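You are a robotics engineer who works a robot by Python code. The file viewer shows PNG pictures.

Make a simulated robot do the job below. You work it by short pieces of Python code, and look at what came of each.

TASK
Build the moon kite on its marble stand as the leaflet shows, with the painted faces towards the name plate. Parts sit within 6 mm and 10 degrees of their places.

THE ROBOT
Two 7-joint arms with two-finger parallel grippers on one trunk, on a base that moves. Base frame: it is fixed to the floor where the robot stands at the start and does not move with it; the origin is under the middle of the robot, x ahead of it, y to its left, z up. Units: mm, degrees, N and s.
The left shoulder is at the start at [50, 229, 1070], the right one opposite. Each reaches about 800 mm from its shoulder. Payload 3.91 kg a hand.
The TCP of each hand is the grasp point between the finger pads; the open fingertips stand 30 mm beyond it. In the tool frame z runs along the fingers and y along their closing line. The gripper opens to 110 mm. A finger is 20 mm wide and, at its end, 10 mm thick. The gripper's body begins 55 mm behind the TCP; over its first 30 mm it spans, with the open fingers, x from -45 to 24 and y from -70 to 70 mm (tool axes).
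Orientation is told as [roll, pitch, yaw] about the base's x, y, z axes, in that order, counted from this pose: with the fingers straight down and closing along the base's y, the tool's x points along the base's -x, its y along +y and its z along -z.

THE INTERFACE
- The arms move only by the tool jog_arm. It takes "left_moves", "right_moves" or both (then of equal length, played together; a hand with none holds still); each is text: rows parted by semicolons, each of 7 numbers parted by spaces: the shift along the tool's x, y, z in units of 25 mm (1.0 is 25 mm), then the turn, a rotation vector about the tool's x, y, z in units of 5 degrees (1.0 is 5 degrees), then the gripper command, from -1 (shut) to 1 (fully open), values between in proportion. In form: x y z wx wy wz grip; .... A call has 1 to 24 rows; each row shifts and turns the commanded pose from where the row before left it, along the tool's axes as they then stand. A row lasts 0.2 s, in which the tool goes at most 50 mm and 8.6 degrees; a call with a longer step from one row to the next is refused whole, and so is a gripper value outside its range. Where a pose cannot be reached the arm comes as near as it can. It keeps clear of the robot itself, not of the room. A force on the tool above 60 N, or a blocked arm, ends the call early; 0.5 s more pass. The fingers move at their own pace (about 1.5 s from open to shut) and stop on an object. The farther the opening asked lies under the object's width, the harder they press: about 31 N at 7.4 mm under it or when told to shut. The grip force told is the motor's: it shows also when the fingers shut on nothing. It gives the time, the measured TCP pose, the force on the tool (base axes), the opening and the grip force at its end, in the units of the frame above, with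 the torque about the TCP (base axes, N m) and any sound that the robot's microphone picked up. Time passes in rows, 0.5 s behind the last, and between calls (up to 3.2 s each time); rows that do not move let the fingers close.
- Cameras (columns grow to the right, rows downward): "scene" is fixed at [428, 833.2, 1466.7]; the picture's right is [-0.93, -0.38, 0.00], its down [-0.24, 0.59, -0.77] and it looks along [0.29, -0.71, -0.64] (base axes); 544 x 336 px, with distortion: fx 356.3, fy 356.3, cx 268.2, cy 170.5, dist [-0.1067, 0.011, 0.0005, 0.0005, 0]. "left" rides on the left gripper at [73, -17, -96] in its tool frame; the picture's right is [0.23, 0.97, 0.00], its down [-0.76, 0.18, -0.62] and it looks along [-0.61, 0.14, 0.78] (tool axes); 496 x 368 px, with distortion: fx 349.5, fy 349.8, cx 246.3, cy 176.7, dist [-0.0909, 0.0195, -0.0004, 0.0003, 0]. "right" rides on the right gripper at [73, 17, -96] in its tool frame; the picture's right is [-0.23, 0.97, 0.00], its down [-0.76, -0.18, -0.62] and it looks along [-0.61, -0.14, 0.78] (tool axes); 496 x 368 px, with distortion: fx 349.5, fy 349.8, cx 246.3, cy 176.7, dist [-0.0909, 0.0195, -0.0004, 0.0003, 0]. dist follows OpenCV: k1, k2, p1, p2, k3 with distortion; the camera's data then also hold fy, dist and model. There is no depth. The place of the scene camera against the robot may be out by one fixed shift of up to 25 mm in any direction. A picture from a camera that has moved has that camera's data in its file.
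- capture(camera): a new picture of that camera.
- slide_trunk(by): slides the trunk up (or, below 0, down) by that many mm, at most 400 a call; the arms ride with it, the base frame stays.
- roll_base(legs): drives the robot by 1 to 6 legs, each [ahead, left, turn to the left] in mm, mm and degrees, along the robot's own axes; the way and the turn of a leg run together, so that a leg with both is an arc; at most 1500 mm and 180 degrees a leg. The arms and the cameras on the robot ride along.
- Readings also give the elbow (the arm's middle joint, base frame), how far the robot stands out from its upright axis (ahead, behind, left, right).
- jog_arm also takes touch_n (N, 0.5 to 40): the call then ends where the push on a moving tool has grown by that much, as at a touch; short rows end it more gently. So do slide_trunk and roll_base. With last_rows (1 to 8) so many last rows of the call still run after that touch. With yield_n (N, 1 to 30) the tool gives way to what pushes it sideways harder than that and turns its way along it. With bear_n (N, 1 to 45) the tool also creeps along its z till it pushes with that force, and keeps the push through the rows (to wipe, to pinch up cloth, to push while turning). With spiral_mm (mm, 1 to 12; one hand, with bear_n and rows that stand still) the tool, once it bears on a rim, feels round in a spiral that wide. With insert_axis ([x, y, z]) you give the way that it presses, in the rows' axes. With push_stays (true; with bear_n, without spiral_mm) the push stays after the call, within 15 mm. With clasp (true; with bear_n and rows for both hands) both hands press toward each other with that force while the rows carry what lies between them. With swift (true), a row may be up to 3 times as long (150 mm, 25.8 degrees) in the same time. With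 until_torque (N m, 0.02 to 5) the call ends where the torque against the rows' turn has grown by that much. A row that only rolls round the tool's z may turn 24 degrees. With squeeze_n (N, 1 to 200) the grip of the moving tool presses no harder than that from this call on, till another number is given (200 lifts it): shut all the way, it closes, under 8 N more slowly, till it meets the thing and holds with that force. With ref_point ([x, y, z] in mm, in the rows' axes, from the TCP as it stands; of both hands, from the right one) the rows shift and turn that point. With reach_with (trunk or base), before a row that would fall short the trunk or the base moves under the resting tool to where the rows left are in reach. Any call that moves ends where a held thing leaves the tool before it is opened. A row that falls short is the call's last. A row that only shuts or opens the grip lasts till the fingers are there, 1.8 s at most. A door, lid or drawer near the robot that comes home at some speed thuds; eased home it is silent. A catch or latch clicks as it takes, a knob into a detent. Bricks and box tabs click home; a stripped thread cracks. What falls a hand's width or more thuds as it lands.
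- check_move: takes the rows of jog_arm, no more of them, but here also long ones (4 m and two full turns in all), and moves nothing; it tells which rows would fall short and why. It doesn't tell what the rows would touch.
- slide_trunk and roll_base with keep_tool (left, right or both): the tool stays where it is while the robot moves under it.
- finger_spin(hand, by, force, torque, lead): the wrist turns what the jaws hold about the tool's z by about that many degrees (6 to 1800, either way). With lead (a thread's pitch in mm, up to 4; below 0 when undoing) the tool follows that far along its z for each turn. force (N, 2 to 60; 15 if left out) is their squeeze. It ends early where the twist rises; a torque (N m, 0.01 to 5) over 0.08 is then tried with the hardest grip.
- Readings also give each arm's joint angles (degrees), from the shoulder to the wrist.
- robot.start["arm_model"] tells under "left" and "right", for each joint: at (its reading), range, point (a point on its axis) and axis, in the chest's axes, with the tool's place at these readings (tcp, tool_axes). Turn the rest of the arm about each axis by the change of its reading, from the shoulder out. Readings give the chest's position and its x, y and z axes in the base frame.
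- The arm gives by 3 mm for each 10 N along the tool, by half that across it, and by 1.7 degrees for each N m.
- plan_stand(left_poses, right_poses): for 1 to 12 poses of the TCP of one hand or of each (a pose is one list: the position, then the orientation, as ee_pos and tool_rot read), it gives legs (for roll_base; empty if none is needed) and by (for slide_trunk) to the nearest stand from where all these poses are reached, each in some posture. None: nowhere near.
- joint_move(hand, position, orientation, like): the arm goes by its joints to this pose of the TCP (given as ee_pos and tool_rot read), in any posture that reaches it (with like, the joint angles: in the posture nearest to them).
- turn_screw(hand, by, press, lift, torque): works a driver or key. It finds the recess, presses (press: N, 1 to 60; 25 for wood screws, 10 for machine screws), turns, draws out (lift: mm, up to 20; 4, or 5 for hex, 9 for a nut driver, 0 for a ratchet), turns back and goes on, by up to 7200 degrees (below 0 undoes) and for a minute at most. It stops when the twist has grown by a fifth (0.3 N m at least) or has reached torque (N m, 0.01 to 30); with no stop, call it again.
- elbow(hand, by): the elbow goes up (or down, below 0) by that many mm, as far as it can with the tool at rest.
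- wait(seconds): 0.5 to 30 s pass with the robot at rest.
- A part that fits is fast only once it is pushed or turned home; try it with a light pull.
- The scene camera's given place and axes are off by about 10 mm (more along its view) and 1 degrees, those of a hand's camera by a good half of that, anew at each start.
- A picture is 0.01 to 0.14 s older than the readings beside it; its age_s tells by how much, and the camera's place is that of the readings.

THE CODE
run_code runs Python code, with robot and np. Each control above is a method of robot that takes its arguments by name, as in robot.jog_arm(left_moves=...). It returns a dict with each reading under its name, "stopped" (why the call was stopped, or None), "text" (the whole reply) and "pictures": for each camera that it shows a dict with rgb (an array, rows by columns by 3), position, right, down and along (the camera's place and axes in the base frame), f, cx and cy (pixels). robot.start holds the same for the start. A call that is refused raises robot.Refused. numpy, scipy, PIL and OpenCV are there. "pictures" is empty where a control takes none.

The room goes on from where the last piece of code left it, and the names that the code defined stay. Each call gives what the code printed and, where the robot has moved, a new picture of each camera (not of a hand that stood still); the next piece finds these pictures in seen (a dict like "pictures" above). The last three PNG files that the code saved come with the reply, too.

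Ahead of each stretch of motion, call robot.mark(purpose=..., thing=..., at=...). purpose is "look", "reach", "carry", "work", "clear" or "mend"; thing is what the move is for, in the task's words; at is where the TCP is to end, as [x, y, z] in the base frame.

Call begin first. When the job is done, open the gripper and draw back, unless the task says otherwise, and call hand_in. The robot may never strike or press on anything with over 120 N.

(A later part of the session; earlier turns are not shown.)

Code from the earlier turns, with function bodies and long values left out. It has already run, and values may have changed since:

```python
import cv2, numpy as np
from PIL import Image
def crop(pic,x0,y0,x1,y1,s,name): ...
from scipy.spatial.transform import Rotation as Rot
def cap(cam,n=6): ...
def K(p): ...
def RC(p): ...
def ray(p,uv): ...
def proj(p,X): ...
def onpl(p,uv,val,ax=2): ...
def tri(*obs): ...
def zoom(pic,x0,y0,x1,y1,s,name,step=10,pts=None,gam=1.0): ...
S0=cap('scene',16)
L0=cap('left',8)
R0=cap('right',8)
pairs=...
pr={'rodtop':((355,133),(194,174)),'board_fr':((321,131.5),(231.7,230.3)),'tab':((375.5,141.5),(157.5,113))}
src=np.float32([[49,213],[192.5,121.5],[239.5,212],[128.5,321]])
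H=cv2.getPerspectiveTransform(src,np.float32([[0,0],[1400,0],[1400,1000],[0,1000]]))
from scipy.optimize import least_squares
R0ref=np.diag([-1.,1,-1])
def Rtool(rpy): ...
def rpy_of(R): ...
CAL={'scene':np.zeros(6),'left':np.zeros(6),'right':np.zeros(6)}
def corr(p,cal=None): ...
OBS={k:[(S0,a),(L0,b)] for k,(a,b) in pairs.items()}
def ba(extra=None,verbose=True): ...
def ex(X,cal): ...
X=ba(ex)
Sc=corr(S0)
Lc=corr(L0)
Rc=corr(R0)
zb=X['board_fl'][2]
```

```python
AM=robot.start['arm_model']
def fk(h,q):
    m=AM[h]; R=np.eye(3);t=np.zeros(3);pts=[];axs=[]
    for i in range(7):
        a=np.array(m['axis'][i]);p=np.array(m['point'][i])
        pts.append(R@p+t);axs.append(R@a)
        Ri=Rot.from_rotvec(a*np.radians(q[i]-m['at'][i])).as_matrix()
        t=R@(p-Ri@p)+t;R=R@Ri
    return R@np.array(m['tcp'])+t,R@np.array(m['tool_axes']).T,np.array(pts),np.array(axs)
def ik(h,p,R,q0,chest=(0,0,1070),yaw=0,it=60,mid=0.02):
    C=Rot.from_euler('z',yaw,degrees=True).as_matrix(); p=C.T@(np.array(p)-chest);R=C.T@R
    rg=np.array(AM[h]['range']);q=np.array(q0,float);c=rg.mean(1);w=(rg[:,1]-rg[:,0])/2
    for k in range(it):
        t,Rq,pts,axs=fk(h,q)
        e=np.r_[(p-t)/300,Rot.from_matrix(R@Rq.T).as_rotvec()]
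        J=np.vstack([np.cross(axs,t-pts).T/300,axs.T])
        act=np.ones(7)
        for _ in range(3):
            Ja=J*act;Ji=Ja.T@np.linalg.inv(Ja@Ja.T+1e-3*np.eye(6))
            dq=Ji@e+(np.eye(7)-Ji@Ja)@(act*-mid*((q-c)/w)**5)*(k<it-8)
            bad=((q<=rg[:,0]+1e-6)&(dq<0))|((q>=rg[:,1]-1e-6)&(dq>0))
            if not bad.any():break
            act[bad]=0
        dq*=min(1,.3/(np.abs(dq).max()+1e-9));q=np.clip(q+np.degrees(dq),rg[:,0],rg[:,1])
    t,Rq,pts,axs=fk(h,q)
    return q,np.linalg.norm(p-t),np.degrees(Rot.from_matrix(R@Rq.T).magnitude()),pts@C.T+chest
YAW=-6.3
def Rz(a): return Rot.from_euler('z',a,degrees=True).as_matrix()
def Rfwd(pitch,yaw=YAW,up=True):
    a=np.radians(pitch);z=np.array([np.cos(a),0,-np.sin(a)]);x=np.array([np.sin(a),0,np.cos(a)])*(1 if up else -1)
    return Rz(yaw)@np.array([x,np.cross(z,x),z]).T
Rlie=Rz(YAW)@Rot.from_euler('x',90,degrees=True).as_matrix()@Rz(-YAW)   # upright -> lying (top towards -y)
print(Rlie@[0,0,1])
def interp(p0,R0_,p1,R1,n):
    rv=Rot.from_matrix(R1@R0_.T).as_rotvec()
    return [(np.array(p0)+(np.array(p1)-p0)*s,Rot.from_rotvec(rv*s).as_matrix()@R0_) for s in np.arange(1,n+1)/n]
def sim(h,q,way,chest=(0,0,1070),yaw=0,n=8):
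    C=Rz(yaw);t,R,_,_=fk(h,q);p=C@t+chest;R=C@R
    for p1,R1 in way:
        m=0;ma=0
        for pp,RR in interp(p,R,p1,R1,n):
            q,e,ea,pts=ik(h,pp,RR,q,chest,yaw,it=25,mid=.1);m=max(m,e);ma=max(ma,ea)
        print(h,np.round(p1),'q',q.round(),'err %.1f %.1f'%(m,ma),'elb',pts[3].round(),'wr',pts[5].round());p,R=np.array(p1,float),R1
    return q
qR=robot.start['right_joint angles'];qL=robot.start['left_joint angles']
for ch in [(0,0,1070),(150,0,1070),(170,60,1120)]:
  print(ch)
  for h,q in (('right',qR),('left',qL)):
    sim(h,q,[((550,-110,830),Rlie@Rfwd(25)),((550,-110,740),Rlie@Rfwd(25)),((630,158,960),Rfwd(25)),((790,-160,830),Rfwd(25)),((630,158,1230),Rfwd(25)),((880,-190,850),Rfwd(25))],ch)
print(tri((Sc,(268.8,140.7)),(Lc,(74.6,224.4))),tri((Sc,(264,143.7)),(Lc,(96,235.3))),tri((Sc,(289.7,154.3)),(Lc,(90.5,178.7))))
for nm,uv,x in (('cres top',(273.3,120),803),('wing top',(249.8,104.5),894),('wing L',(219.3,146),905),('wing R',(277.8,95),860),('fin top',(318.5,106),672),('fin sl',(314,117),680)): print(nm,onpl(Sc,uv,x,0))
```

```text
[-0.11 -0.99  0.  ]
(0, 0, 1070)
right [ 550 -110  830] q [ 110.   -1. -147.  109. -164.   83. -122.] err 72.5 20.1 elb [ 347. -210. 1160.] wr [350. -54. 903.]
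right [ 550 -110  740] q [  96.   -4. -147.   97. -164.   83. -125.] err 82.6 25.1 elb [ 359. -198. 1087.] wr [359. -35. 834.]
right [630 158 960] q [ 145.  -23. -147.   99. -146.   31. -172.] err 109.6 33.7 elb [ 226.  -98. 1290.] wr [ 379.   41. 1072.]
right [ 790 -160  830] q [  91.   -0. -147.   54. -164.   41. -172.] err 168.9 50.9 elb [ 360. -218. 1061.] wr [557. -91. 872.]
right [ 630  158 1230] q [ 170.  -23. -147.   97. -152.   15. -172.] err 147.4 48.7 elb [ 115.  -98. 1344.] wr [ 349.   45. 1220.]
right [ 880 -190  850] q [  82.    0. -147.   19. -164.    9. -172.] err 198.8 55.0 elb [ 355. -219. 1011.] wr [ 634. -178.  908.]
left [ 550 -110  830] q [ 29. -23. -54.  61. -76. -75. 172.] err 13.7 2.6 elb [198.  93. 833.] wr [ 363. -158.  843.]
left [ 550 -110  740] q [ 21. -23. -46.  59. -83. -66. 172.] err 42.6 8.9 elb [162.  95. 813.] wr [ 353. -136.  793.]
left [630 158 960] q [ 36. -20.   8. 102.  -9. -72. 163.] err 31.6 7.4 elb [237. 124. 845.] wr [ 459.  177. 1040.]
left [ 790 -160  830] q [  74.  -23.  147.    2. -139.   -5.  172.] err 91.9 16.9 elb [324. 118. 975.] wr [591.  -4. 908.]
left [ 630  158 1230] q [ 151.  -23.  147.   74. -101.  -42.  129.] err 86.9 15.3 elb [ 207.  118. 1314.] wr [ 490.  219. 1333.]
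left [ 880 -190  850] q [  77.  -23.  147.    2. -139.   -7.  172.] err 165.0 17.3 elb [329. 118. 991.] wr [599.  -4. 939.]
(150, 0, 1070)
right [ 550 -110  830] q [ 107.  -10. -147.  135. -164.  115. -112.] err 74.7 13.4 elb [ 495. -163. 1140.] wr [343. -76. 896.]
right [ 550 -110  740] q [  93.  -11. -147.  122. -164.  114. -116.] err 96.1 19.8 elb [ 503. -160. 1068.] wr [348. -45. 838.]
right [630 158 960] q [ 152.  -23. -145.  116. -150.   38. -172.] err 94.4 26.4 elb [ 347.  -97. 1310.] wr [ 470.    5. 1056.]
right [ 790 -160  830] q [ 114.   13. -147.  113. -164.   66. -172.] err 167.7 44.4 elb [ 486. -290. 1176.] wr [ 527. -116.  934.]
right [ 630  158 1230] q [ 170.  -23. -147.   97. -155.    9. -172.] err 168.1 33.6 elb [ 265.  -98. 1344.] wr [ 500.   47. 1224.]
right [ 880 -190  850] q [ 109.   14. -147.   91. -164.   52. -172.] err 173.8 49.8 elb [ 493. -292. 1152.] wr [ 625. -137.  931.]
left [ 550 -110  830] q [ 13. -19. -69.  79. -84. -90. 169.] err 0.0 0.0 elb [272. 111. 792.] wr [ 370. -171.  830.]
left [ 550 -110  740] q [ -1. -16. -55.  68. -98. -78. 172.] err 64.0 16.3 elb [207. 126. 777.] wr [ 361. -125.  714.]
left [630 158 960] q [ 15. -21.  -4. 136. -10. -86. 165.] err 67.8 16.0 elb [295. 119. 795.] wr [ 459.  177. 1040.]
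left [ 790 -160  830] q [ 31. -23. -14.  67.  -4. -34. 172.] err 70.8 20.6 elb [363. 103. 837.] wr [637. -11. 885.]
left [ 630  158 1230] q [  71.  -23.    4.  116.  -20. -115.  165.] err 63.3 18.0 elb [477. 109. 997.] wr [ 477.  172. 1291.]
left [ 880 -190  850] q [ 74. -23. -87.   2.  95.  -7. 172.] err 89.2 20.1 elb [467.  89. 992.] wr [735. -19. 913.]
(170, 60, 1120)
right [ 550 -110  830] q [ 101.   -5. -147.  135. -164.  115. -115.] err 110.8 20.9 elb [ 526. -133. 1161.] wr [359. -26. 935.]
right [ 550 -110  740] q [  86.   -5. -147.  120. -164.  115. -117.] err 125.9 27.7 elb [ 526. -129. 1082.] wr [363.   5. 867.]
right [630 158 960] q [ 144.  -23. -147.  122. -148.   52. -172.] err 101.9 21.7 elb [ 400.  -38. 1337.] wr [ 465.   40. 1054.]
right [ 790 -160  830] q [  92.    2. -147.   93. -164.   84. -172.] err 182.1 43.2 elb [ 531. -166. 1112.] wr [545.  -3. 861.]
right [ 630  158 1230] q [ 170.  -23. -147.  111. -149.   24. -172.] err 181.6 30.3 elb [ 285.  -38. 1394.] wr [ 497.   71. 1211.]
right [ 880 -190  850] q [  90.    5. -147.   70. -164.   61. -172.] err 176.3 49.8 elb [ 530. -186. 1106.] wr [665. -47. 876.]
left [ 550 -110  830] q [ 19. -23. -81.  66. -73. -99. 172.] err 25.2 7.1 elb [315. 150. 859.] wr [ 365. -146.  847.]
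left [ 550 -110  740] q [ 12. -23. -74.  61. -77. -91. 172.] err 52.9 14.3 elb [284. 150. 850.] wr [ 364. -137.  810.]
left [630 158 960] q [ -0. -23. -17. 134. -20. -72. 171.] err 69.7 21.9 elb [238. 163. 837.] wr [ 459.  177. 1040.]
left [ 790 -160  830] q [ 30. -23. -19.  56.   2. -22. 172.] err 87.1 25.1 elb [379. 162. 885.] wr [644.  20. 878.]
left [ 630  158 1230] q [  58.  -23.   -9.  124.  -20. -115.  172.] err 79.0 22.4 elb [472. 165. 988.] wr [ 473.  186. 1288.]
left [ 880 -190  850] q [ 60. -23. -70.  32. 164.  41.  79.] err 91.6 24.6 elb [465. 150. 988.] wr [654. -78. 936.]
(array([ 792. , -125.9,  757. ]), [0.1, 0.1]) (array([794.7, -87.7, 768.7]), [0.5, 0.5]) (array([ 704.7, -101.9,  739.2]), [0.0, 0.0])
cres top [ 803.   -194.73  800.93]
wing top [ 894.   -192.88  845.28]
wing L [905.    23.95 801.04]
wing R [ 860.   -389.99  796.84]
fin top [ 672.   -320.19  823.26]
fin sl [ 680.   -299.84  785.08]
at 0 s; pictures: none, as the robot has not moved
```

```python
Rlie=Rz(YAW)@Rot.from_euler('x',90,degrees=True).as_matrix()@Rz(-90)@Rz(-YAW)
for ch,yw in [((160,100,1070),0),((170,160,1070),0),((170,150,1070),-6)]:
    print(ch,yw)
    F=lambda a,y=YAW:Rfwd(a,y,False)
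    sim('right',qR,[((553,-90,830),Rlie@F(25)),((553,-90,740),Rlie@F(25)),((553,-90,800),Rlie@F(25)),((630,158,930),F(25)),((630,158,860),F(25)),((570,158,880),F(25)),((790,-190,790),F(35)),((630,158,1210),F(35)),((630,158,880),F(35)),((880,-190,840),F(35)),((630,158,1260),F(35)),((700,-100,745),F(40)),((678,-315,780),F(55,YAW+90)),((630,158,1200),F(55,YAW+90))],ch,yw)
print('leg',onpl(Lc,(405,58),0),onpl(Rc,(192,15),0),onpl(Rc,(226,11),0))
print('edge',onpl(Lc,(496,150),700),onpl(Lc,(250,57),700),onpl(Lc,(80,3),700))
print('knee',onpl(Sc,(402,322),150,1),onpl(Sc,(407,256),-60,1))
print('leaflet',onpl(Sc,(239.5,212),700),onpl(Sc,(128.5,321),700),onpl(Sc,(79.5,279),700),onpl(Sc,(192.5,121.5),860,0))
print('white table',onpl(Sc,(381,121),750),onpl(Sc,(246,86),750),'mill',onpl(Sc,(357,102),750))
```

```text
(160, 100, 1070) 0
right [553 -90 830] q [ 74.  65. -85. 119. -87.  64. -33.] err 0.0 0.0 elb [ 355. -401. 1031.] wr [ 544. -170. 1002.]
right [553 -90 740] q [ 56.  61. -80. 113. -97.  58. -37.] err 0.0 0.0 elb [ 352. -391.  980.] wr [ 544. -170.  912.]
right [553 -90 800] q [ 61.  63. -74. 118. -93.  65. -34.] err 0.0 0.0 elb [ 349. -397.  998.] wr [ 544. -170.  972.]
right [630 158 930] q [ 114.   -9. -120.  106. -131.   89.  -49.] err 0.0 0.0 elb [ 491.  -65. 1185.] wr [ 459.  177. 1010.]
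right [630 158 860] q [ 103.  -11. -125.  102. -140.   91.  -46.] err 0.0 0.0 elb [ 507.  -55. 1126.] wr [459. 177. 940.]
right [570 158 880] q [ 109.  -15. -123.  112. -132.   96.  -38.] err 0.0 0.0 elb [ 491.  -31. 1157.] wr [399. 177. 960.]
right [ 790 -190  790] q [  81.   48. -108.   90. -161.   44.  -89.] err 0.0 0.0 elb [ 427. -347. 1028.] wr [ 635. -173.  899.]
right [ 630  158 1210] q [137.   2. -95.  86. -98.  90. -92.] err 0.0 0.0 elb [ 422. -120. 1297.] wr [ 475.  175. 1319.]
right [630 158 880] q [ 106.   -6. -119.  103. -130.   84.  -54.] err 0.0 0.0 elb [ 507.  -79. 1147.] wr [475. 175. 989.]
right [ 880 -190  840] q [  85.   37. -105.   67. -142.   36. -108.] err 0.0 0.0 elb [ 468. -299. 1041.] wr [ 725. -173.  949.]
right [ 630  158 1260] q [ 140.    1.  -93.   77.  -95.   91. -100.] err 0.0 0.0 elb [ 408. -112. 1308.] wr [ 475.  175. 1369.]
right [ 700 -100  745] q [  87.   38. -126.  105. -164.   60.  -67.] err 0.0 0.0 elb [ 463. -308. 1046.] wr [555. -84. 867.]
right [ 678 -315  780] q [  71.   34. -147.    2. -164.  -95. -123.] err 59.3 16.8 elb [ 453. -293.  968.] wr [ 689. -466.  895.]
right [ 630  158 1200] q [ 125.  -19. -147.    2. -164. -107.  -48.] err 123.6 20.6 elb [ 457.  -19. 1223.] wr [ 687.   73. 1394.]
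(170, 160, 1070) 0
right [553 -90 830] q [ 72.  75. -83. 119. -82.  64. -45.] err 0.0 0.0 elb [ 317. -363. 1041.] wr [ 544. -170. 1002.]
right [553 -90 740] q [ 53.  70. -77. 112. -91.  57. -48.] err 0.0 0.0 elb [ 322. -353.  998.] wr [ 544. -170.  912.]
right [553 -90 800] q [ 55.  73. -70. 117. -87.  65. -45.] err 0.0 0.0 elb [ 315. -359. 1013.] wr [ 544. -170.  972.]
right [630 158 930] q [ 116.    0. -123.  118. -135.   90.  -46.] err 0.0 0.0 elb [ 503.  -55. 1197.] wr [ 459.  177. 1010.]
right [630 158 860] q [ 106.   -3. -129.  114. -143.   91.  -40.] err 0.0 0.0 elb [ 519.  -35. 1145.] wr [459. 177. 940.]
right [570 158 880] q [ 113.  -10. -128.  124. -134.   96.  -31.] err 0.0 0.0 elb [ 503.   -1. 1179.] wr [399. 177. 960.]
right [ 790 -190  790] q [  62.   57.  -81.   90. -159.   41. -108.] err 5.3 1.9 elb [ 386. -317.  984.] wr [ 635. -173.  899.]
right [ 630  158 1210] q [137.  13. -93.  98. -98.  91. -92.] err 0.0 0.0 elb [ 428. -121. 1295.] wr [ 475.  175. 1319.]
right [630 158 880] q [ 109.    3. -122.  115. -134.   85.  -50.] err 0.0 0.0 elb [ 518.  -69. 1159.] wr [475. 175. 989.]
right [ 880 -190  840] q [  83.   44. -101.   67. -139.   32. -116.] err 0.0 0.0 elb [ 455. -270. 1037.] wr [ 725. -173.  949.]
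right [ 630  158 1260] q [141.  12. -92.  89. -95.  92. -99.] err 0.0 0.0 elb [ 415. -113. 1308.] wr [ 475.  175. 1369.]
right [ 700 -100  745] q [  91.   47. -130.  107. -164.   54.  -70.] err 5.3 2.0 elb [ 443. -285. 1061.] wr [563. -81. 876.]
right [ 678 -315  780] q [  70.   39. -147.    2. -164.  -96. -127.] err 44.4 13.2 elb [ 446. -257.  971.] wr [ 665. -452.  902.]
right [ 630  158 1200] q [ 126.  -13. -147.    2. -164. -115.  -51.] err 129.4 21.0 elb [ 474.   10. 1231.] wr [ 709.   70. 1409.]
(170, 150, 1070) -6
right [553 -90 830] q [ 76.  64. -86. 114. -82.  66. -43.] err 0.0 0.0 elb [ 318. -366. 1033.] wr [ 544. -170. 1002.]
right [553 -90 740] q [ 58.  60. -80. 108. -92.  60. -48.] err 0.0 0.0 elb [ 318. -355.  982.] wr [ 544. -170.  912.]
right [553 -90 800] q [ 63.  62. -76. 113. -88.  67. -44.] err 0.0 0.0 elb [ 314. -361. 1000.] wr [ 544. -170.  972.]
right [630 158 930] q [ 115.   -6. -120.  112. -136.   87.  -50.] err 0.0 0.0 elb [ 482.  -64. 1189.] wr [ 459.  177. 1010.]
right [630 158 860] q [ 104.   -9. -126.  108. -144.   89.  -46.] err 0.0 0.0 elb [ 498.  -51. 1132.] wr [459. 177. 940.]
right [570 158 880] q [ 111.  -13. -124.  118. -136.   95.  -37.] err 0.0 0.0 elb [ 486.  -25. 1165.] wr [399. 177. 960.]
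right [ 790 -190  790] q [  77.   46. -102.   84. -158.   38.  -99.] err 1.6 0.6 elb [ 396. -314. 1015.] wr [ 635. -173.  899.]
right [ 630  158 1210] q [136.   6. -92.  91. -99.  88. -94.] err 0.0 0.0 elb [ 408. -117. 1295.] wr [ 475.  175. 1319.]
right [630 158 880] q [ 107.   -4. -119.  108. -134.   82.  -55.] err 0.0 0.0 elb [ 496.  -78. 1151.] wr [475. 175. 989.]
right [ 880 -190  840] q [  85.   32. -106.   59. -134.   30. -118.] err 0.0 0.0 elb [ 451. -257. 1040.] wr [ 725. -173.  949.]
right [ 630  158 1260] q [ 140.    4.  -90.   83.  -95.   89. -101.] err 0.0 0.0 elb [ 395. -108. 1307.] wr [ 475.  175. 1369.]
right [ 700 -100  745] q [  94.   34. -135.  102. -164.   51.  -63.] err 1.3 0.5 elb [ 443. -270. 1075.] wr [557. -83. 869.]
right [ 678 -315  780] q [  72.   32. -147.    2. -164.  -94. -125.] err 34.4 10.4 elb [ 429. -262.  971.] wr [ 654. -450.  900.]
right [ 630  158 1200] q [ 125.  -19. -147.    2. -164. -110.  -52.] err 111.7 19.3 elb [ 452.    2. 1224.] wr [ 689.   71. 1395.]
leg [609.02 655.64   0.  ] [ 487.07 -422.4     0.  ] [ 499.72 -322.94    0.  ]
edge [537.49 497.4  700.  ] [489.56  90.23 700.  ] [ 468.88 -120.28  700.  ]
knee [203.25 150.   372.89] [232.18 -60.   456.69]
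leaflet [762.67 178.68 700.  ] [847.78 594.13 700.  ] [1036.46  555.05  700.  ] [ 860.    213.79 1011.2 ]
white table [ 441.87 -436.58  750.  ] [1055.36 -501.33  750.  ] mill [ 559.86 -553.13  750.  ]
at 0 s; pictures: none, as the robot has not moved
```

```python
robot.mark(purpose='reach',thing='spine of the moon kite',at=[516,-82,979])
ST=robot.roll_base(legs=[[170,150,0]])
print(ST['text'])
def capc(c,n=6):
    p=cap(c,n);p['cam']=c;return p
L1=capc('left');R1=capc('right')
zoom(L1,0,0,496,300,2.6,'a.png',20)
zoom(R1,0,0,496,300,2.6,'b.png',20)
```

```text
time_s: 2.1
left_ee_pos: [581.3, 221.4, 1041.0]
left_tool_rot: [0.1, 0.0, 0.1]
left_force: [0.8, -0.6, 0.4]
left_torque: [-0.02, 0.01, 0.01]
left_finger_gap: 110.0
left_gripper_force: 0.0
left_joint angles: [94.3, 22.6, -65.4, 99.2, 98.9, -115.2, 79.4]
left_elbow: [513.5, 482.9, 1100.4]
right_ee_pos: [517.8, -79.4, 979.0]
right_tool_rot: [0.0, -0.1, 0.1]
right_force: [0.9, 0.8, 0.3]
right_torque: [-0.02, 0.01, 0.0]
right_finger_gap: 109.8
right_gripper_force: 0.1
right_joint angles: [76.7, 56.2, -53.0, 126.0, -80.4, 115.2, -110.4]
right_elbow: [403.5, -325.9, 1039.9]
trunk travel left (down, up): [-290.0, 213.0]
robot x, y, heading: [169.7, 151.5, -0.0]
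stands out: [456.0, 295.0, 398.0, 547.0]
chest position: [171.0, 151.3, 1069.5]
chest axes: [[1.0, 0.001, 0.0002], [-0.001, 1.0, 0.0001], [-0.0002, -0.0001, 1.0]]
at 2 s; pictures: scene, right, left, a.png, b.png
```

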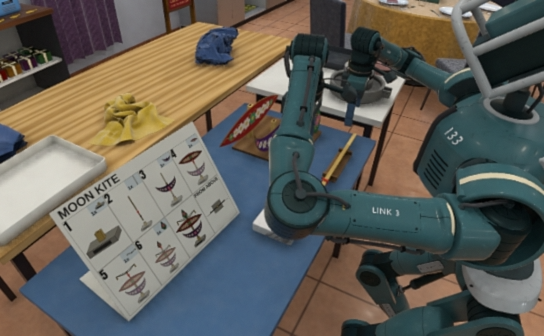

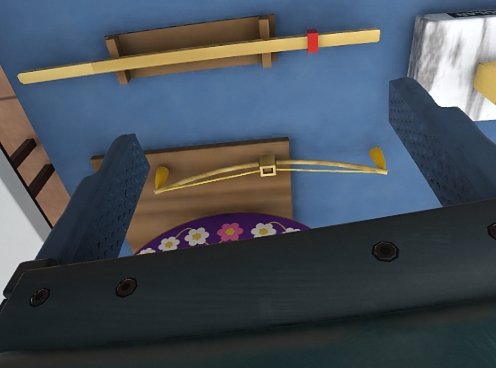

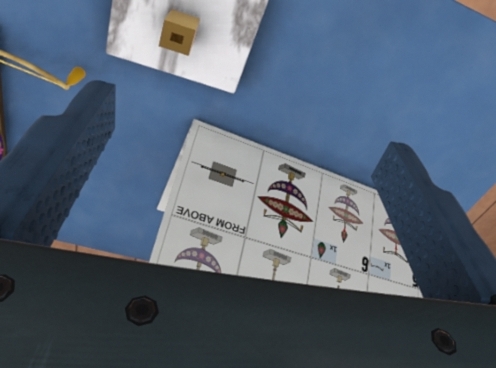

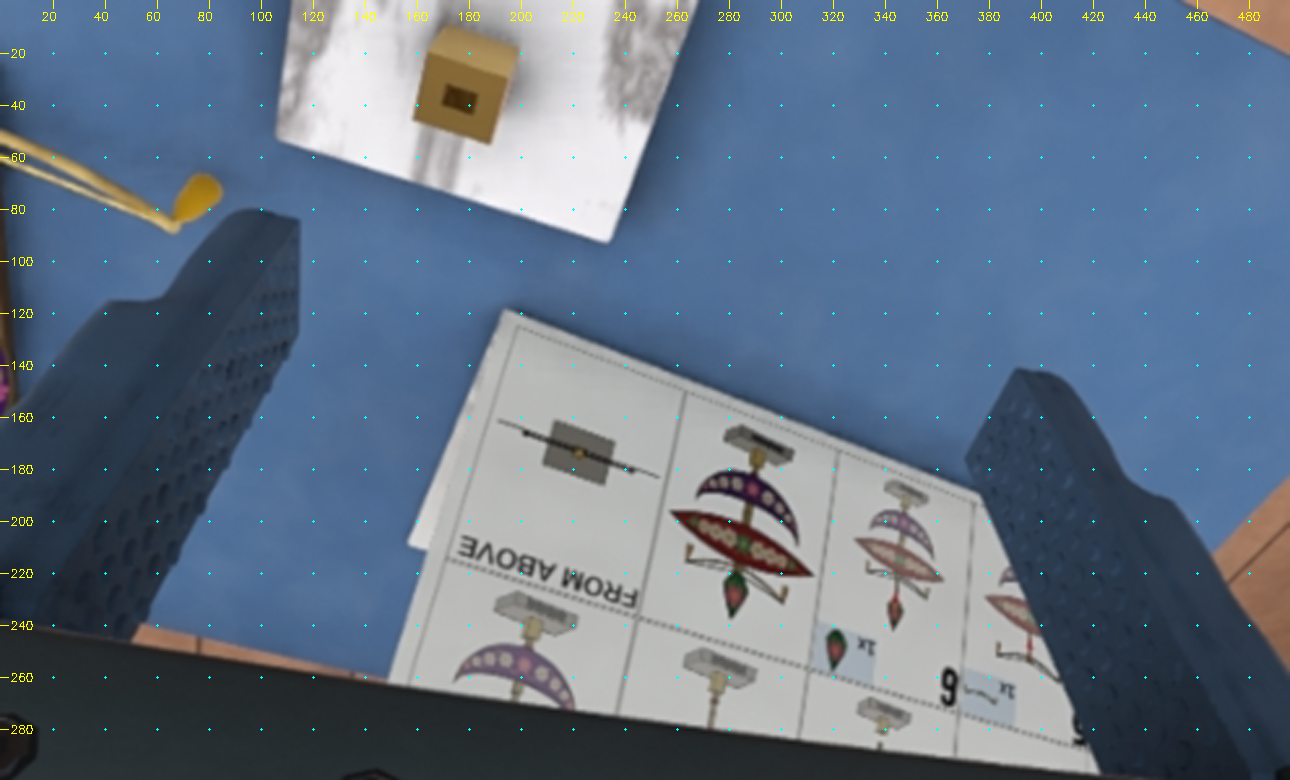

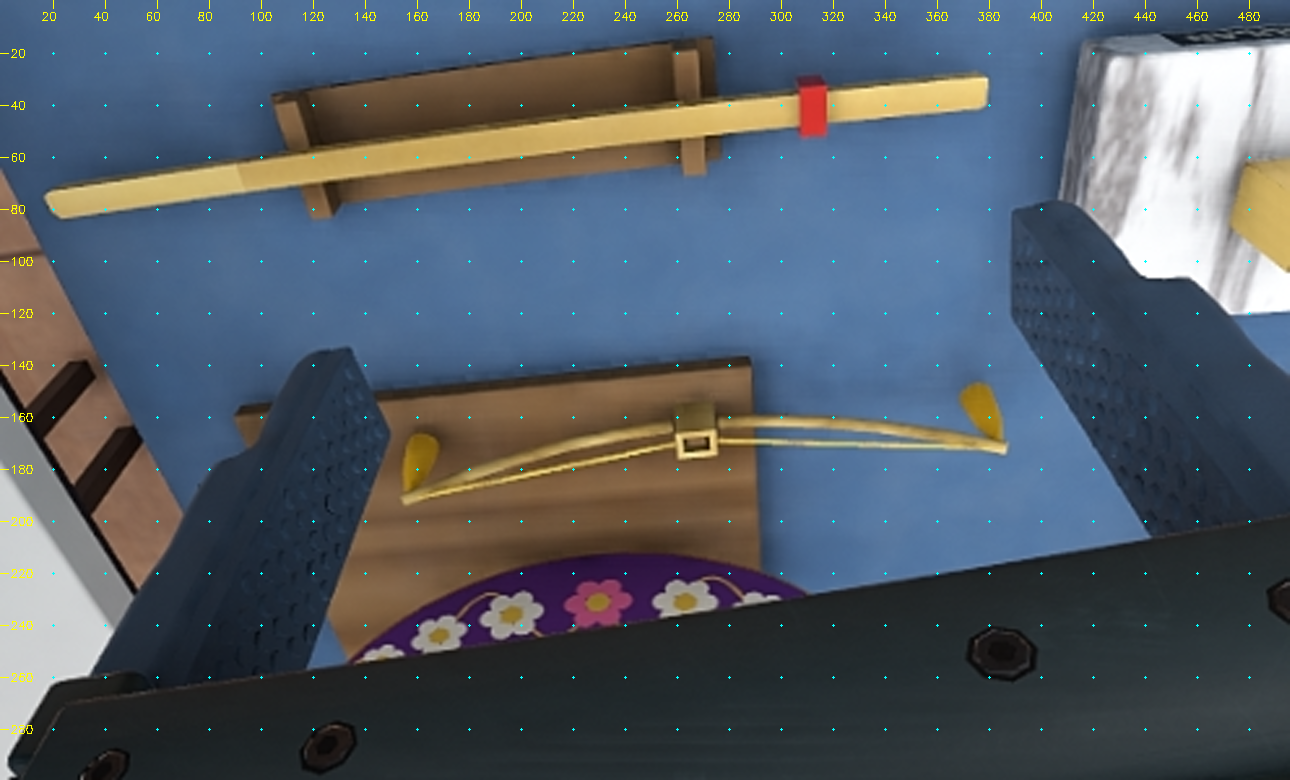

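```python
def multi(items,name,cols=3,size=420):
    tiles=[]
    for it in items:
        p,u,v,r=it[:4];pts=it[4] if len(it)>4 else None
        s=size/(2*r);M=np.array([[s,0,-(u-r)*s],[0,s,-(v-r)*s]])
        im=cv2.warpAffine(p['rgb'],M,(size,size),flags=cv2.INTER_CUBIC)
        st=5 if r<=20 else 10 if r<=60 else 20
        for x in range(int((u-r)//st+1)*st,int(u+r),st):
            X=int(round((x-u+r)*s));cv2.putText(im,str(x),(X-12,12),0,.38,(255,255,0),1)
            for y in range(int((v-r)//st+1)*st,int(v+r),st): cv2.circle(im,(X,int(round((y-v+r)*s))),1,(0,255,255),-1)
        for y in range(int((v-r)//st+1)*st,int(v+r),st): cv2.putText(im,str(y),(2,int((y-v+r)*s)+4),0,.38,(255,255,0),1)
        if pts is not None:
            for a,b in pts: cv2.drawMarker(im,(int(round((a-u+r)*s)),int(round((b-v+r)*s))),(255,0,255),cv2.MARKER_CROSS,7,1)
        im[-2:]=0;im[:,-2:]=0;tiles.append(im)
    while len(tiles)%cols: tiles.append(np.zeros_like(tiles[0]))
    Image.fromarray(np.vstack([np.hstack(tiles[i:i+cols]) for i in range(0,len(tiles),cols)])).save(name)
multi([(L1,178,33,26),(L1,108,52,15),(L1,232,90,15),(L1,74,79,18),(L0,275,180,24),(L1,194,120,15)],'a.png')
multi([(R1,25,78,15),(R1,92,68,15),(R1,312,41,16),(R1,375,35,15),(R1,272,155,25),(R1,379,161,18),(R1,160,180,18),(R1,420,20,15),(R1,95,160,15)],'b.png')
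H=cv2.getPerspectiveTransform(np.float32([[366.5,277],[171,214.5],[199,124.5],[373.5,193]]),np.float32([[20,20],[1370,20],[1370,600],[20,600]]))
Image.fromarray(cv2.warpPerspective(L1['rgb'],H,(1400,620),flags=cv2.INTER_LANCZOS4)).save('c.png')
```

```text
at 2 s; pictures: a.png, b.png, c.png
```

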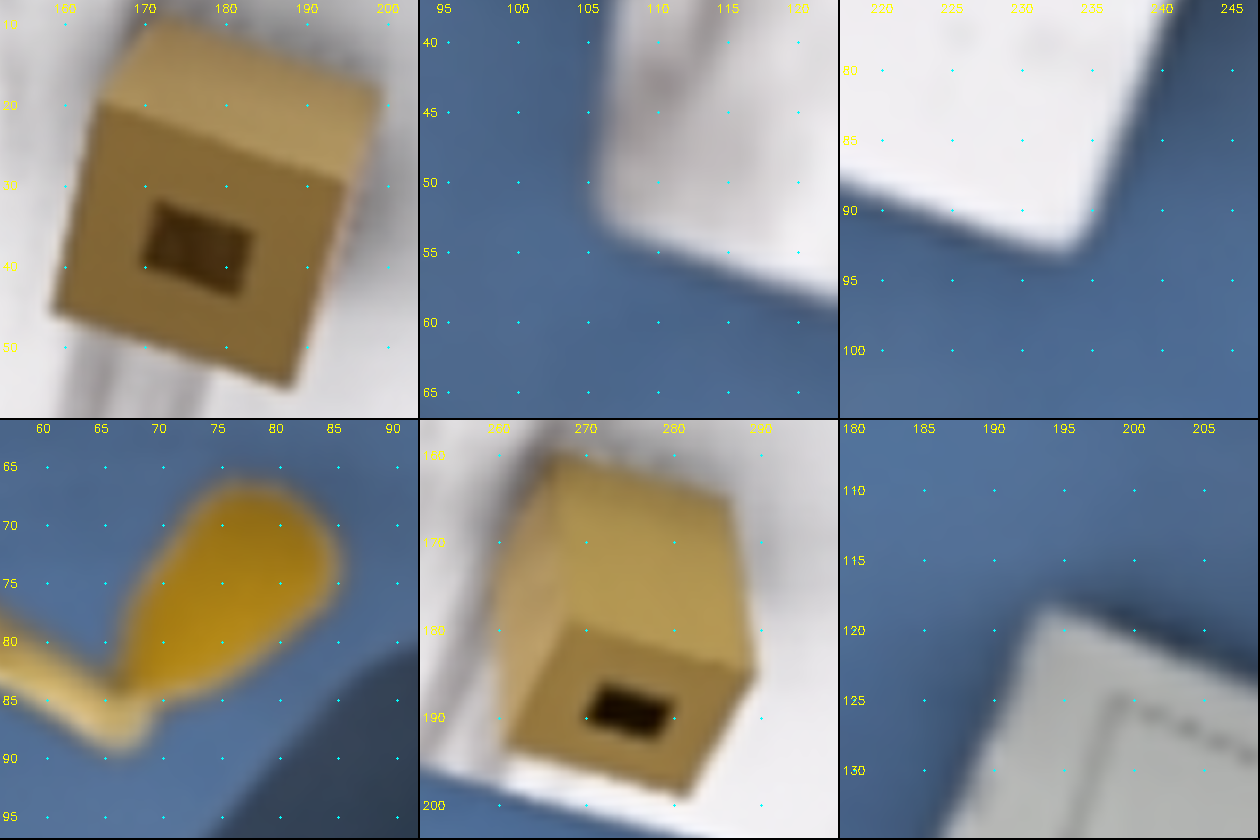

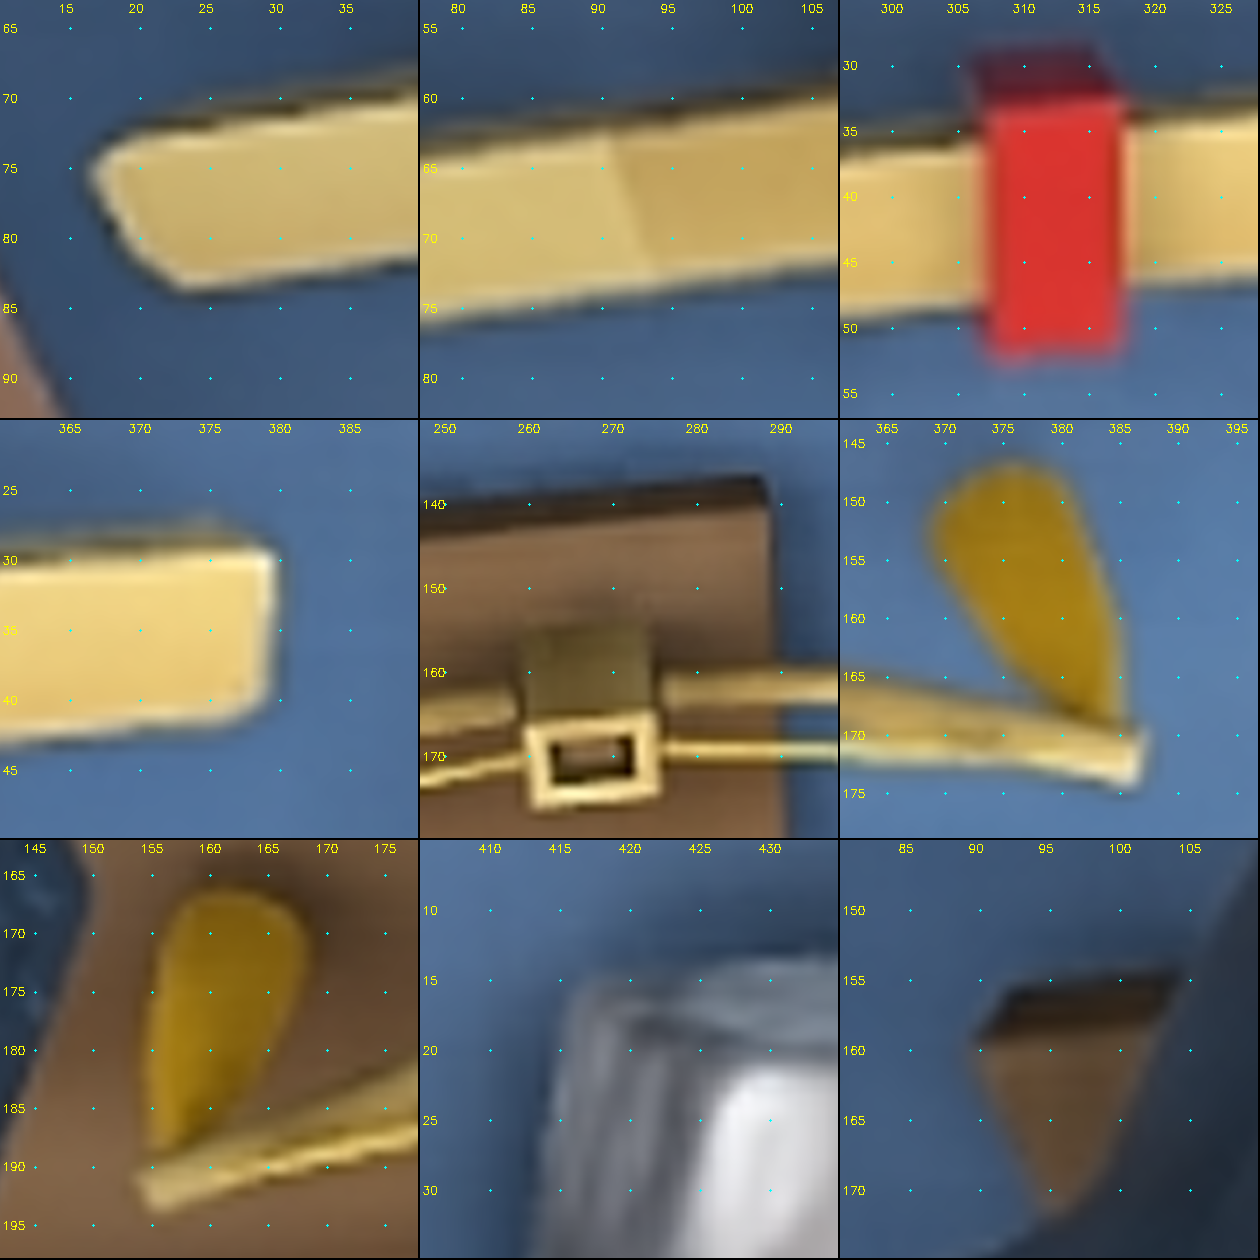

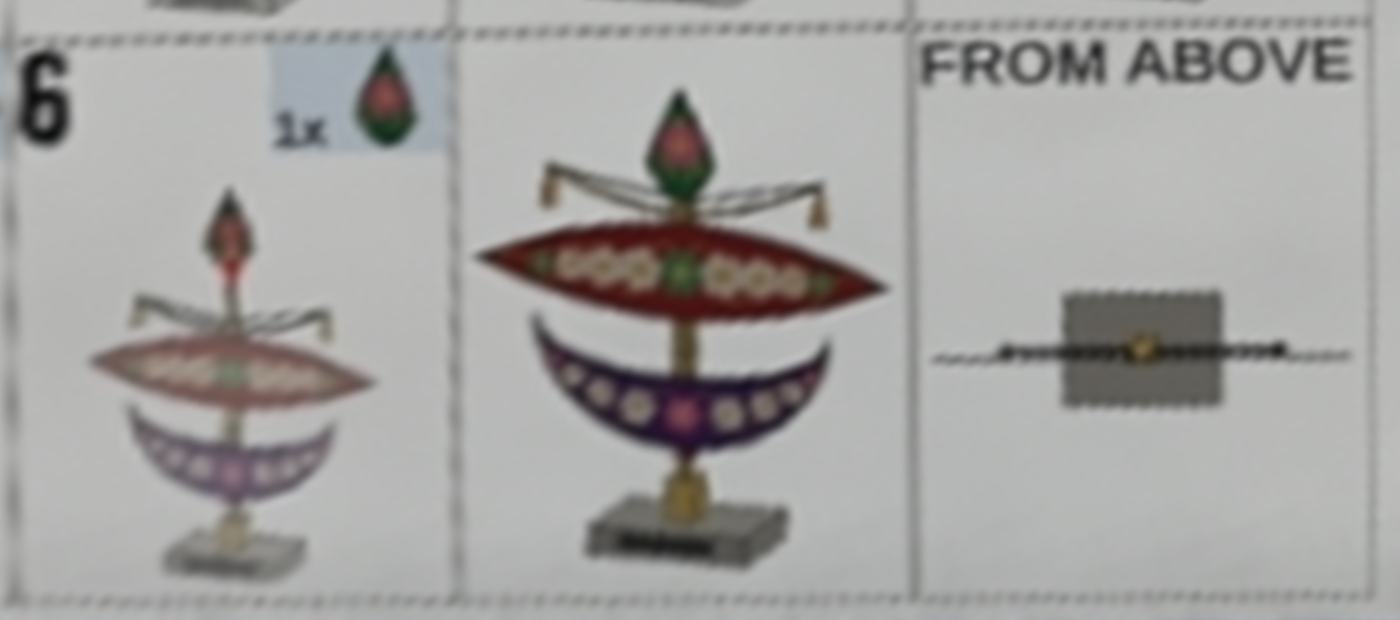

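```python
def add(k,*o): OBS.setdefault(k,[]).extend(o)
OBS['hole'][1]=(L0,(274.9,189.3))
add('hole',(L1,(176.4,37.7)));add('m_br',(L1,(105.2,53.3)));add('m_bl',(L1,(234.3,93.6)))
add('b_fr',(L0,(268.2,178.8)),(L1,(164,19.3)));add('b_fl',(L0,(289.7,185)),(L1,(195,29.7)));add('b_bl',(L0,(281.8,199.5)),(L1,(188.3,55.6)));add('b_br',(L0,(260.6,193.5)),(L1,(158,45.7)))
add('b_fl0',(L0,(286.3,164.8)),(L1,(199.3,18)))
add('bowtip',(L1,(67.8,87)),(R1,(386.7,172)));add('tassel',(L1,(78,73)),(R1,(375,152.5)))
add('rodtop',(R1,(18.2,78.3)));add('rodend',(R1,(379.2,34.5)));add('collar',(R1,(312.2,42.5)));add('board_fl',(R1,(288.7,140.4)));add('board_fr',(R1,(89.3,159.5)))
add('band',(R1,(92,68.2)),(R0,(263.4,167.7)))
add('bowsl',(R1,(267.5,170.3)),(S0,(289.7,154.3)))
add('bowtipR',(R1,(154.3,192)),(S0,(306.8,129.5)))
add('fl1',(S0,(268.8,140.7)),(L0,(74.6,224.4)),(R1,(263,231)))
add('fl0',(S0,(275,136)),(R1,(229.5,231.2)))
def ex(X,cal):
    z=np.array([X[k][2] for k in ('m_fr','m_br','m_bl','m_fl')]);z2=np.array([X[k][2] for k in ('b_fr','b_br','b_bl','b_fl','hole')])
    return np.r_[(z-z.mean())/.2,(z2-z2.mean())/.1,(X['board_fl'][2]-X['board_fr'][2])/.2,(X['rodend'][2]-X['rodtop'][2])/.7,(X['bowtip'][2]-X['bowtipR'][2])/.7,(X['b_fl']-X['b_fl0'])[:2]/.1]
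X=ba(ex)
Rc=corr(R1);Lc=corr(L1)
zh=X['hole'][2]
h=[onpl(Lc,u,zh) for u in [(171.4,31.6),(183.5,35.6),(181.6,43.8),(169.3,39.8)]]
print('hole',[np.linalg.norm(h[i]-h[i-1]).round(1) for i in range(4)])
zr=X['band'][2]
print('rod w',onpl(Rc,(365,30.3),zr),onpl(Rc,(365,42.6),zr),onpl(Rc,(90.6,62.7),zr),onpl(Rc,(93.6,73.8),zr))
print('collar',[onpl(Rc,u,X['collar'][2]) for u in [(307,33.2),(317.7,32.3),(317.7,52),(307,52.7)]])
print('bow',[onpl(Rc,u,X['bowsl'][2]) for u in [(259.5,166),(275,164.5),(275.5,174.7),(260.3,176.3)]])
```

```text
{'scene': array([ 8.54, 12.49, -8.29,  0.47,  0.54, -0.48]), 'left': array([-0.94, -0.03,  5.71, -0.19,  0.01,  0.03]), 'right': array([-0.45,  0.73, -5.28, -0.02, -0.38, -0.15])}
hole [632.22 160.41 776.  ] [[0.3, -0.1], [0.2, -0.0], [-0.1, 0.1]]
m_fr [565.28  87.96 729.99] [[0.4, -0.1], [0.0, 0.2]]
m_br [683.3   74.77 729.99] [[0.2, -0.4], [-0.2, -0.0], [0.3, 0.0]]
m_bl [700.55 233.4  730.  ] [[-0.3, -0.1], [0.1, -0.0], [-0.1, -0.1]]
m_fl [581.8  244.36 730.01] [[-0.0, 0.5], [-0.2, -0.0]]
rodend [570.3   41.94 726.44] [[-0.4, 0.6], [0.0, -0.3], [-0.1, 0.1]]
collar [562.41 -25.22 731.8 ] [[-0.0, -0.2], [0.1, -0.1], [-0.0, 0.0]]
bowtip [720.02  40.12 760.81] [[-0.3, 0.3], [0.2, -0.3], [-0.4, 0.1], [0.2, 0.0]]
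tassel [720.1   37.44 719.23] [[0.0, -0.6], [-0.2, 0.9], [0.6, -0.3], [-0.3, -0.3]]
board_fl [683.37 -65.84 710.93] [[-0.5, 0.3], [-0.7, 0.5], [0.2, -0.6]]
rodtop [ 526.03 -342.8   726.1 ] [[0.0, -0.1], [0.5, 0.1], [-0.5, 0.1]]
board_fr [ 654.3  -327.77  710.93] [[0.3, -0.5], [-0.1, -0.2], [0.2, 0.1]]
tab [ 446.72 -369.14  693.82] [[-0.4, -0.5], [0.0, -0.2]]
b_fr [616.76 146.47 776.  ] [[-0.1, -0.0], [0.0, 0.0]]
b_fl [620.31 177.27 776.  ] [[0.0, -0.2], [-0.4, 0.1]]
b_bl [647.86 174.7  776.  ] [[0.1, -0.1], [-0.0, 0.1]]
b_br [644.11 143.11 776.  ] [[-0.2, 0.1], [0.2, -0.1]]
b_fl0 [620.31 177.26 731.31] [[0.4, -0.1], [0.2, 0.1]]
band [ 536.89 -254.85  725.36] [[0.2, -0.3], [-0.2, 0.4]]
bowsl [705.04 -98.33 736.91] [[-0.0, 0.2], [0.3, 0.4]]
bowtipR [ 688.76 -236.88  760.8 ] [[-0.0, 0.1], [0.2, 0.3]]
fl1 [ 792.29 -122.27  755.35] [[0.3, 0.3], [0.2, -0.3], [-0.0, 0.4]]
fl0 [ 787.78 -168.46  749.59] [[-0.0, -0.1], [0.0, -0.0]]
hole [np.float64(8.7), np.float64(12.4), np.float64(8.7), np.float64(12.8)]
rod w [563.49  28.42 725.36] [575.88  27.93 725.36] [ 531.26 -253.8   725.36] [ 543.32 -256.5   725.36]
collar [array([552.26, -28.99, 731.8 ]), array([553.62, -18.69, 731.8 ]), array([573.06, -20.93, 731.8 ]), array([571.46, -31.54, 731.8 ])]
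bow [array([ 696.06, -106.56,  736.91]), array([698.03, -87.62, 736.91]), array([713.79, -89.83, 736.91]), array([ 712.07, -108.89,  736.91])]
at 2 s; pictures: none, as the robot has not moved
```

```python
from scipy.ndimage import uniform_filter1d
def F(a,y=None): return Rfwd(a,YAW if y is None else y,False)
def pose(h): return np.array(ST[h+'_ee_pos'],float),Rtool(ST[h+'_tool_rot'])
GR={'left':1.0,'right':1.0}
def gv(mm): return mm/55.-1
def dense(h,way,v,w,blend):
    p,R=pose(h);Ps=[p];Qs=[Rot.from_matrix(R).as_quat()]
    for wp in way:
        p1,R1=np.array(wp[0],float),wp[1];vv=wp[2] if len(wp)>2 else v
        n=max(np.linalg.norm(p1-p)/vv,np.degrees(Rot.from_matrix(R1@R.T).magnitude())/w)
        for pp,RR in interp(p,R,p1,R1,max(1,int(np.ceil(n*20)))):
            q=Rot.from_matrix(RR).as_quat();Ps.append(pp);Qs.append(q*np.sign(q@Qs[-1]))
        p,R=p1,R1
    A=np.hstack([Ps,Qs]);k=int(blend*10)
    if k: A=uniform_filter1d(np.vstack([[A[0]]*k,A,[A[-1]]*k]),2*k+1,axis=0,mode='nearest')
    return A
def rows(h,A,n,g=None,gspan=(0,1)):
    p,R=pose(h);out=[];g0=GR[h];g=g0 if g is None else g
    for i in range(1,n+1):
        a=A[int(round((len(A)-1)*i/n))];p1=a[:3];R1=Rot.from_quat(a[3:]).as_matrix()
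        gg=g if (i-1)/n>=gspan[0] else g0
        out.append(np.r_[R.T@(p1-p)/25,np.degrees(Rot.from_matrix(R.T@R1).as_rotvec())/5,gg]);p,R=p1,R1
    return out
def txt(r): return '; '.join(' '.join('%.4f'%x for x in a) for a in r)
def brief(hs=('right',)):
    print('t',ST['time_s'],'stopped',ST['stopped'],'chest',ST['chest position'])
    for h in hs: print(h,*[(k,ST.get(h+'_'+k)) for k in ('ee_pos','tool_rot','force','torque','finger_gap','gripper_force','joint angles','elbow')])
    for l in ST['text'].split('\n'):
        if not l.startswith(('left_','right_','time_s','trunk','robot x','stands','chest')) or 'mean' in l: print('  ',l)
def go(right=None,left=None,gr=None,gl=None,v=45,w=8,blend=2,check=False,hold=0,gspan=(0,1),**kw):
    global ST
    W={h:x for h,x in (('right',right),('left',left)) if x};G={'right':gr,'left':gl}
    A={h:dense(h,W[h],v,w,blend) for h in W};n=max(1,int(np.ceil(max(len(a)-1 for a in A.values())/20)))
    Rr={h:rows(h,A[h],n,G[h],gspan) for h in W}
    for h in W: Rr[h]+=[np.r_[np.zeros(6),Rr[h][-1][6]]]*hold
    n+=hold
    if check:
        print(n,'rows');m=min(n,24)
        print(robot.check_move(**{h+'_moves':txt(rows(h,A[h],m,G[h])) for h in W})['text']);return
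    assert n<=24,n
    ST=robot.jog_arm(**{h+'_moves':txt(Rr[h]) for h in W},**kw)
    for h in W: GR[h]=Rr[h][-1][6]
    brief(tuple(W))
def grip(h,g,n=1,**kw):
    global ST
    ST=robot.jog_arm(**{h+'_moves':txt([[0]*6+[g]]*n)},**kw);GR[h]=g;brief((h,))
CAMT={'left':np.array([73,-17,-96.]),'right':np.array([73,17,-96.])}
d=X['rodend']-X['rodtop'];d[2]=0;d/=np.linalg.norm(d);yr=-np.degrees(np.arctan2(d[0],d[1]));print('rod yaw',yr)
Rg=Rz(yr)@Rot.from_euler('x',90,degrees=True).as_matrix()@Rz(-90)@F(25,0)
gp=X['collar']-d*88;gp[2]=722.5
tg=gp-Rg[:,2]*21.5;pre=tg-Rg[:,2]*55;print(tg,pre,rpy_of(Rg))
RL=F(60,-105);pL=np.array([650,410,955])-RL@CAMT['left'];print(pL,RL@[-.61,.14,.78])
sim('left',ST['left_joint angles'],[(pL,RL)],ST['chest position'])
go(right=[(pre,Rg)],left=[(pL,RL)],gr=gv(44),check=True)
```

```text
rod yaw -6.564662886090995
[ 551.31 -121.67  741.99] [ 548.66 -144.76  791.83] [  0.    25.   -96.56]
[637.63 298.17 908.36] [-0.1  -0.92 -0.37]
left [638. 298. 908.] q [ 80.  47. -76.  95. 109. -81. -58.] err 0.0 0.0 elb [ 444.  594. 1036.] wr [ 662.  390. 1073.]
16 rows
every row is in reach
at 2 s; pictures: scene
```

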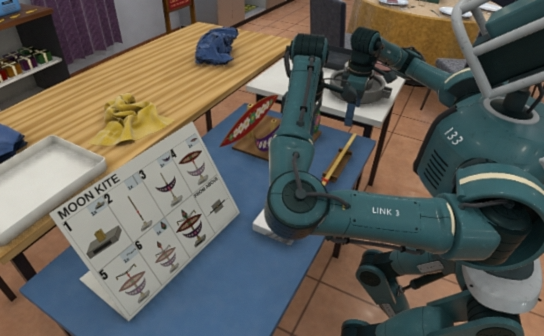

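```python
robot.mark(purpose='reach',thing='spine of the moon kite',at=tg.tolist())
go(right=[(pre,Rg)],left=[(pL,RL)],gr=gv(44),hold=1)
L2=capc('left');R2=capc('right')
zoom(L2,0,0,496,300,2.6,'a.png',20,proj(corr(L2),list(X.values())))
zoom(R2,0,0,496,300,2.6,'b.png',20,proj(corr(R2),[X['collar'],X['rodend'],gp+[0,0,4]]))
```

```text
t 5.8 stopped None chest [173.6, 152.2, 1068.6]
right ('ee_pos', [548.8, -143.9, 793.2]) ('tool_rot', [0.1, 25.0, -96.5]) ('force', [-0.3, -0.8, 0.8]) ('torque', [0.02, 0.02, 0.0]) ('finger_gap', 43.8) ('gripper_force', 0.1) ('joint angles', [52.8, 78.9, -68.9, 114.2, -82.0, 62.9, -55.1]) ('elbow', [288.8, -377.4, 1028.9])
left ('ee_pos', [637.8, 297.4, 907.5]) ('tool_rot', [0.0, -30.2, -105.3]) ('force', [-1.0, 0.2, 0.2]) ('torque', [0.0, 0.0, 0.02]) ('finger_gap', 110.0) ('gripper_force', 0.1) ('joint angles', [71.8, 44.8, -64.2, 95.2, 103.7, -87.2, -56.8]) ('elbow', [445.4, 586.9, 1003.8])
   left joints allow a turn about the tool's z of: [110.0, -230.0]
   right joints allow a turn about the tool's z of: [220.0, -110.0]
at 6 s; pictures: scene, right, left, a.png, b.png
```

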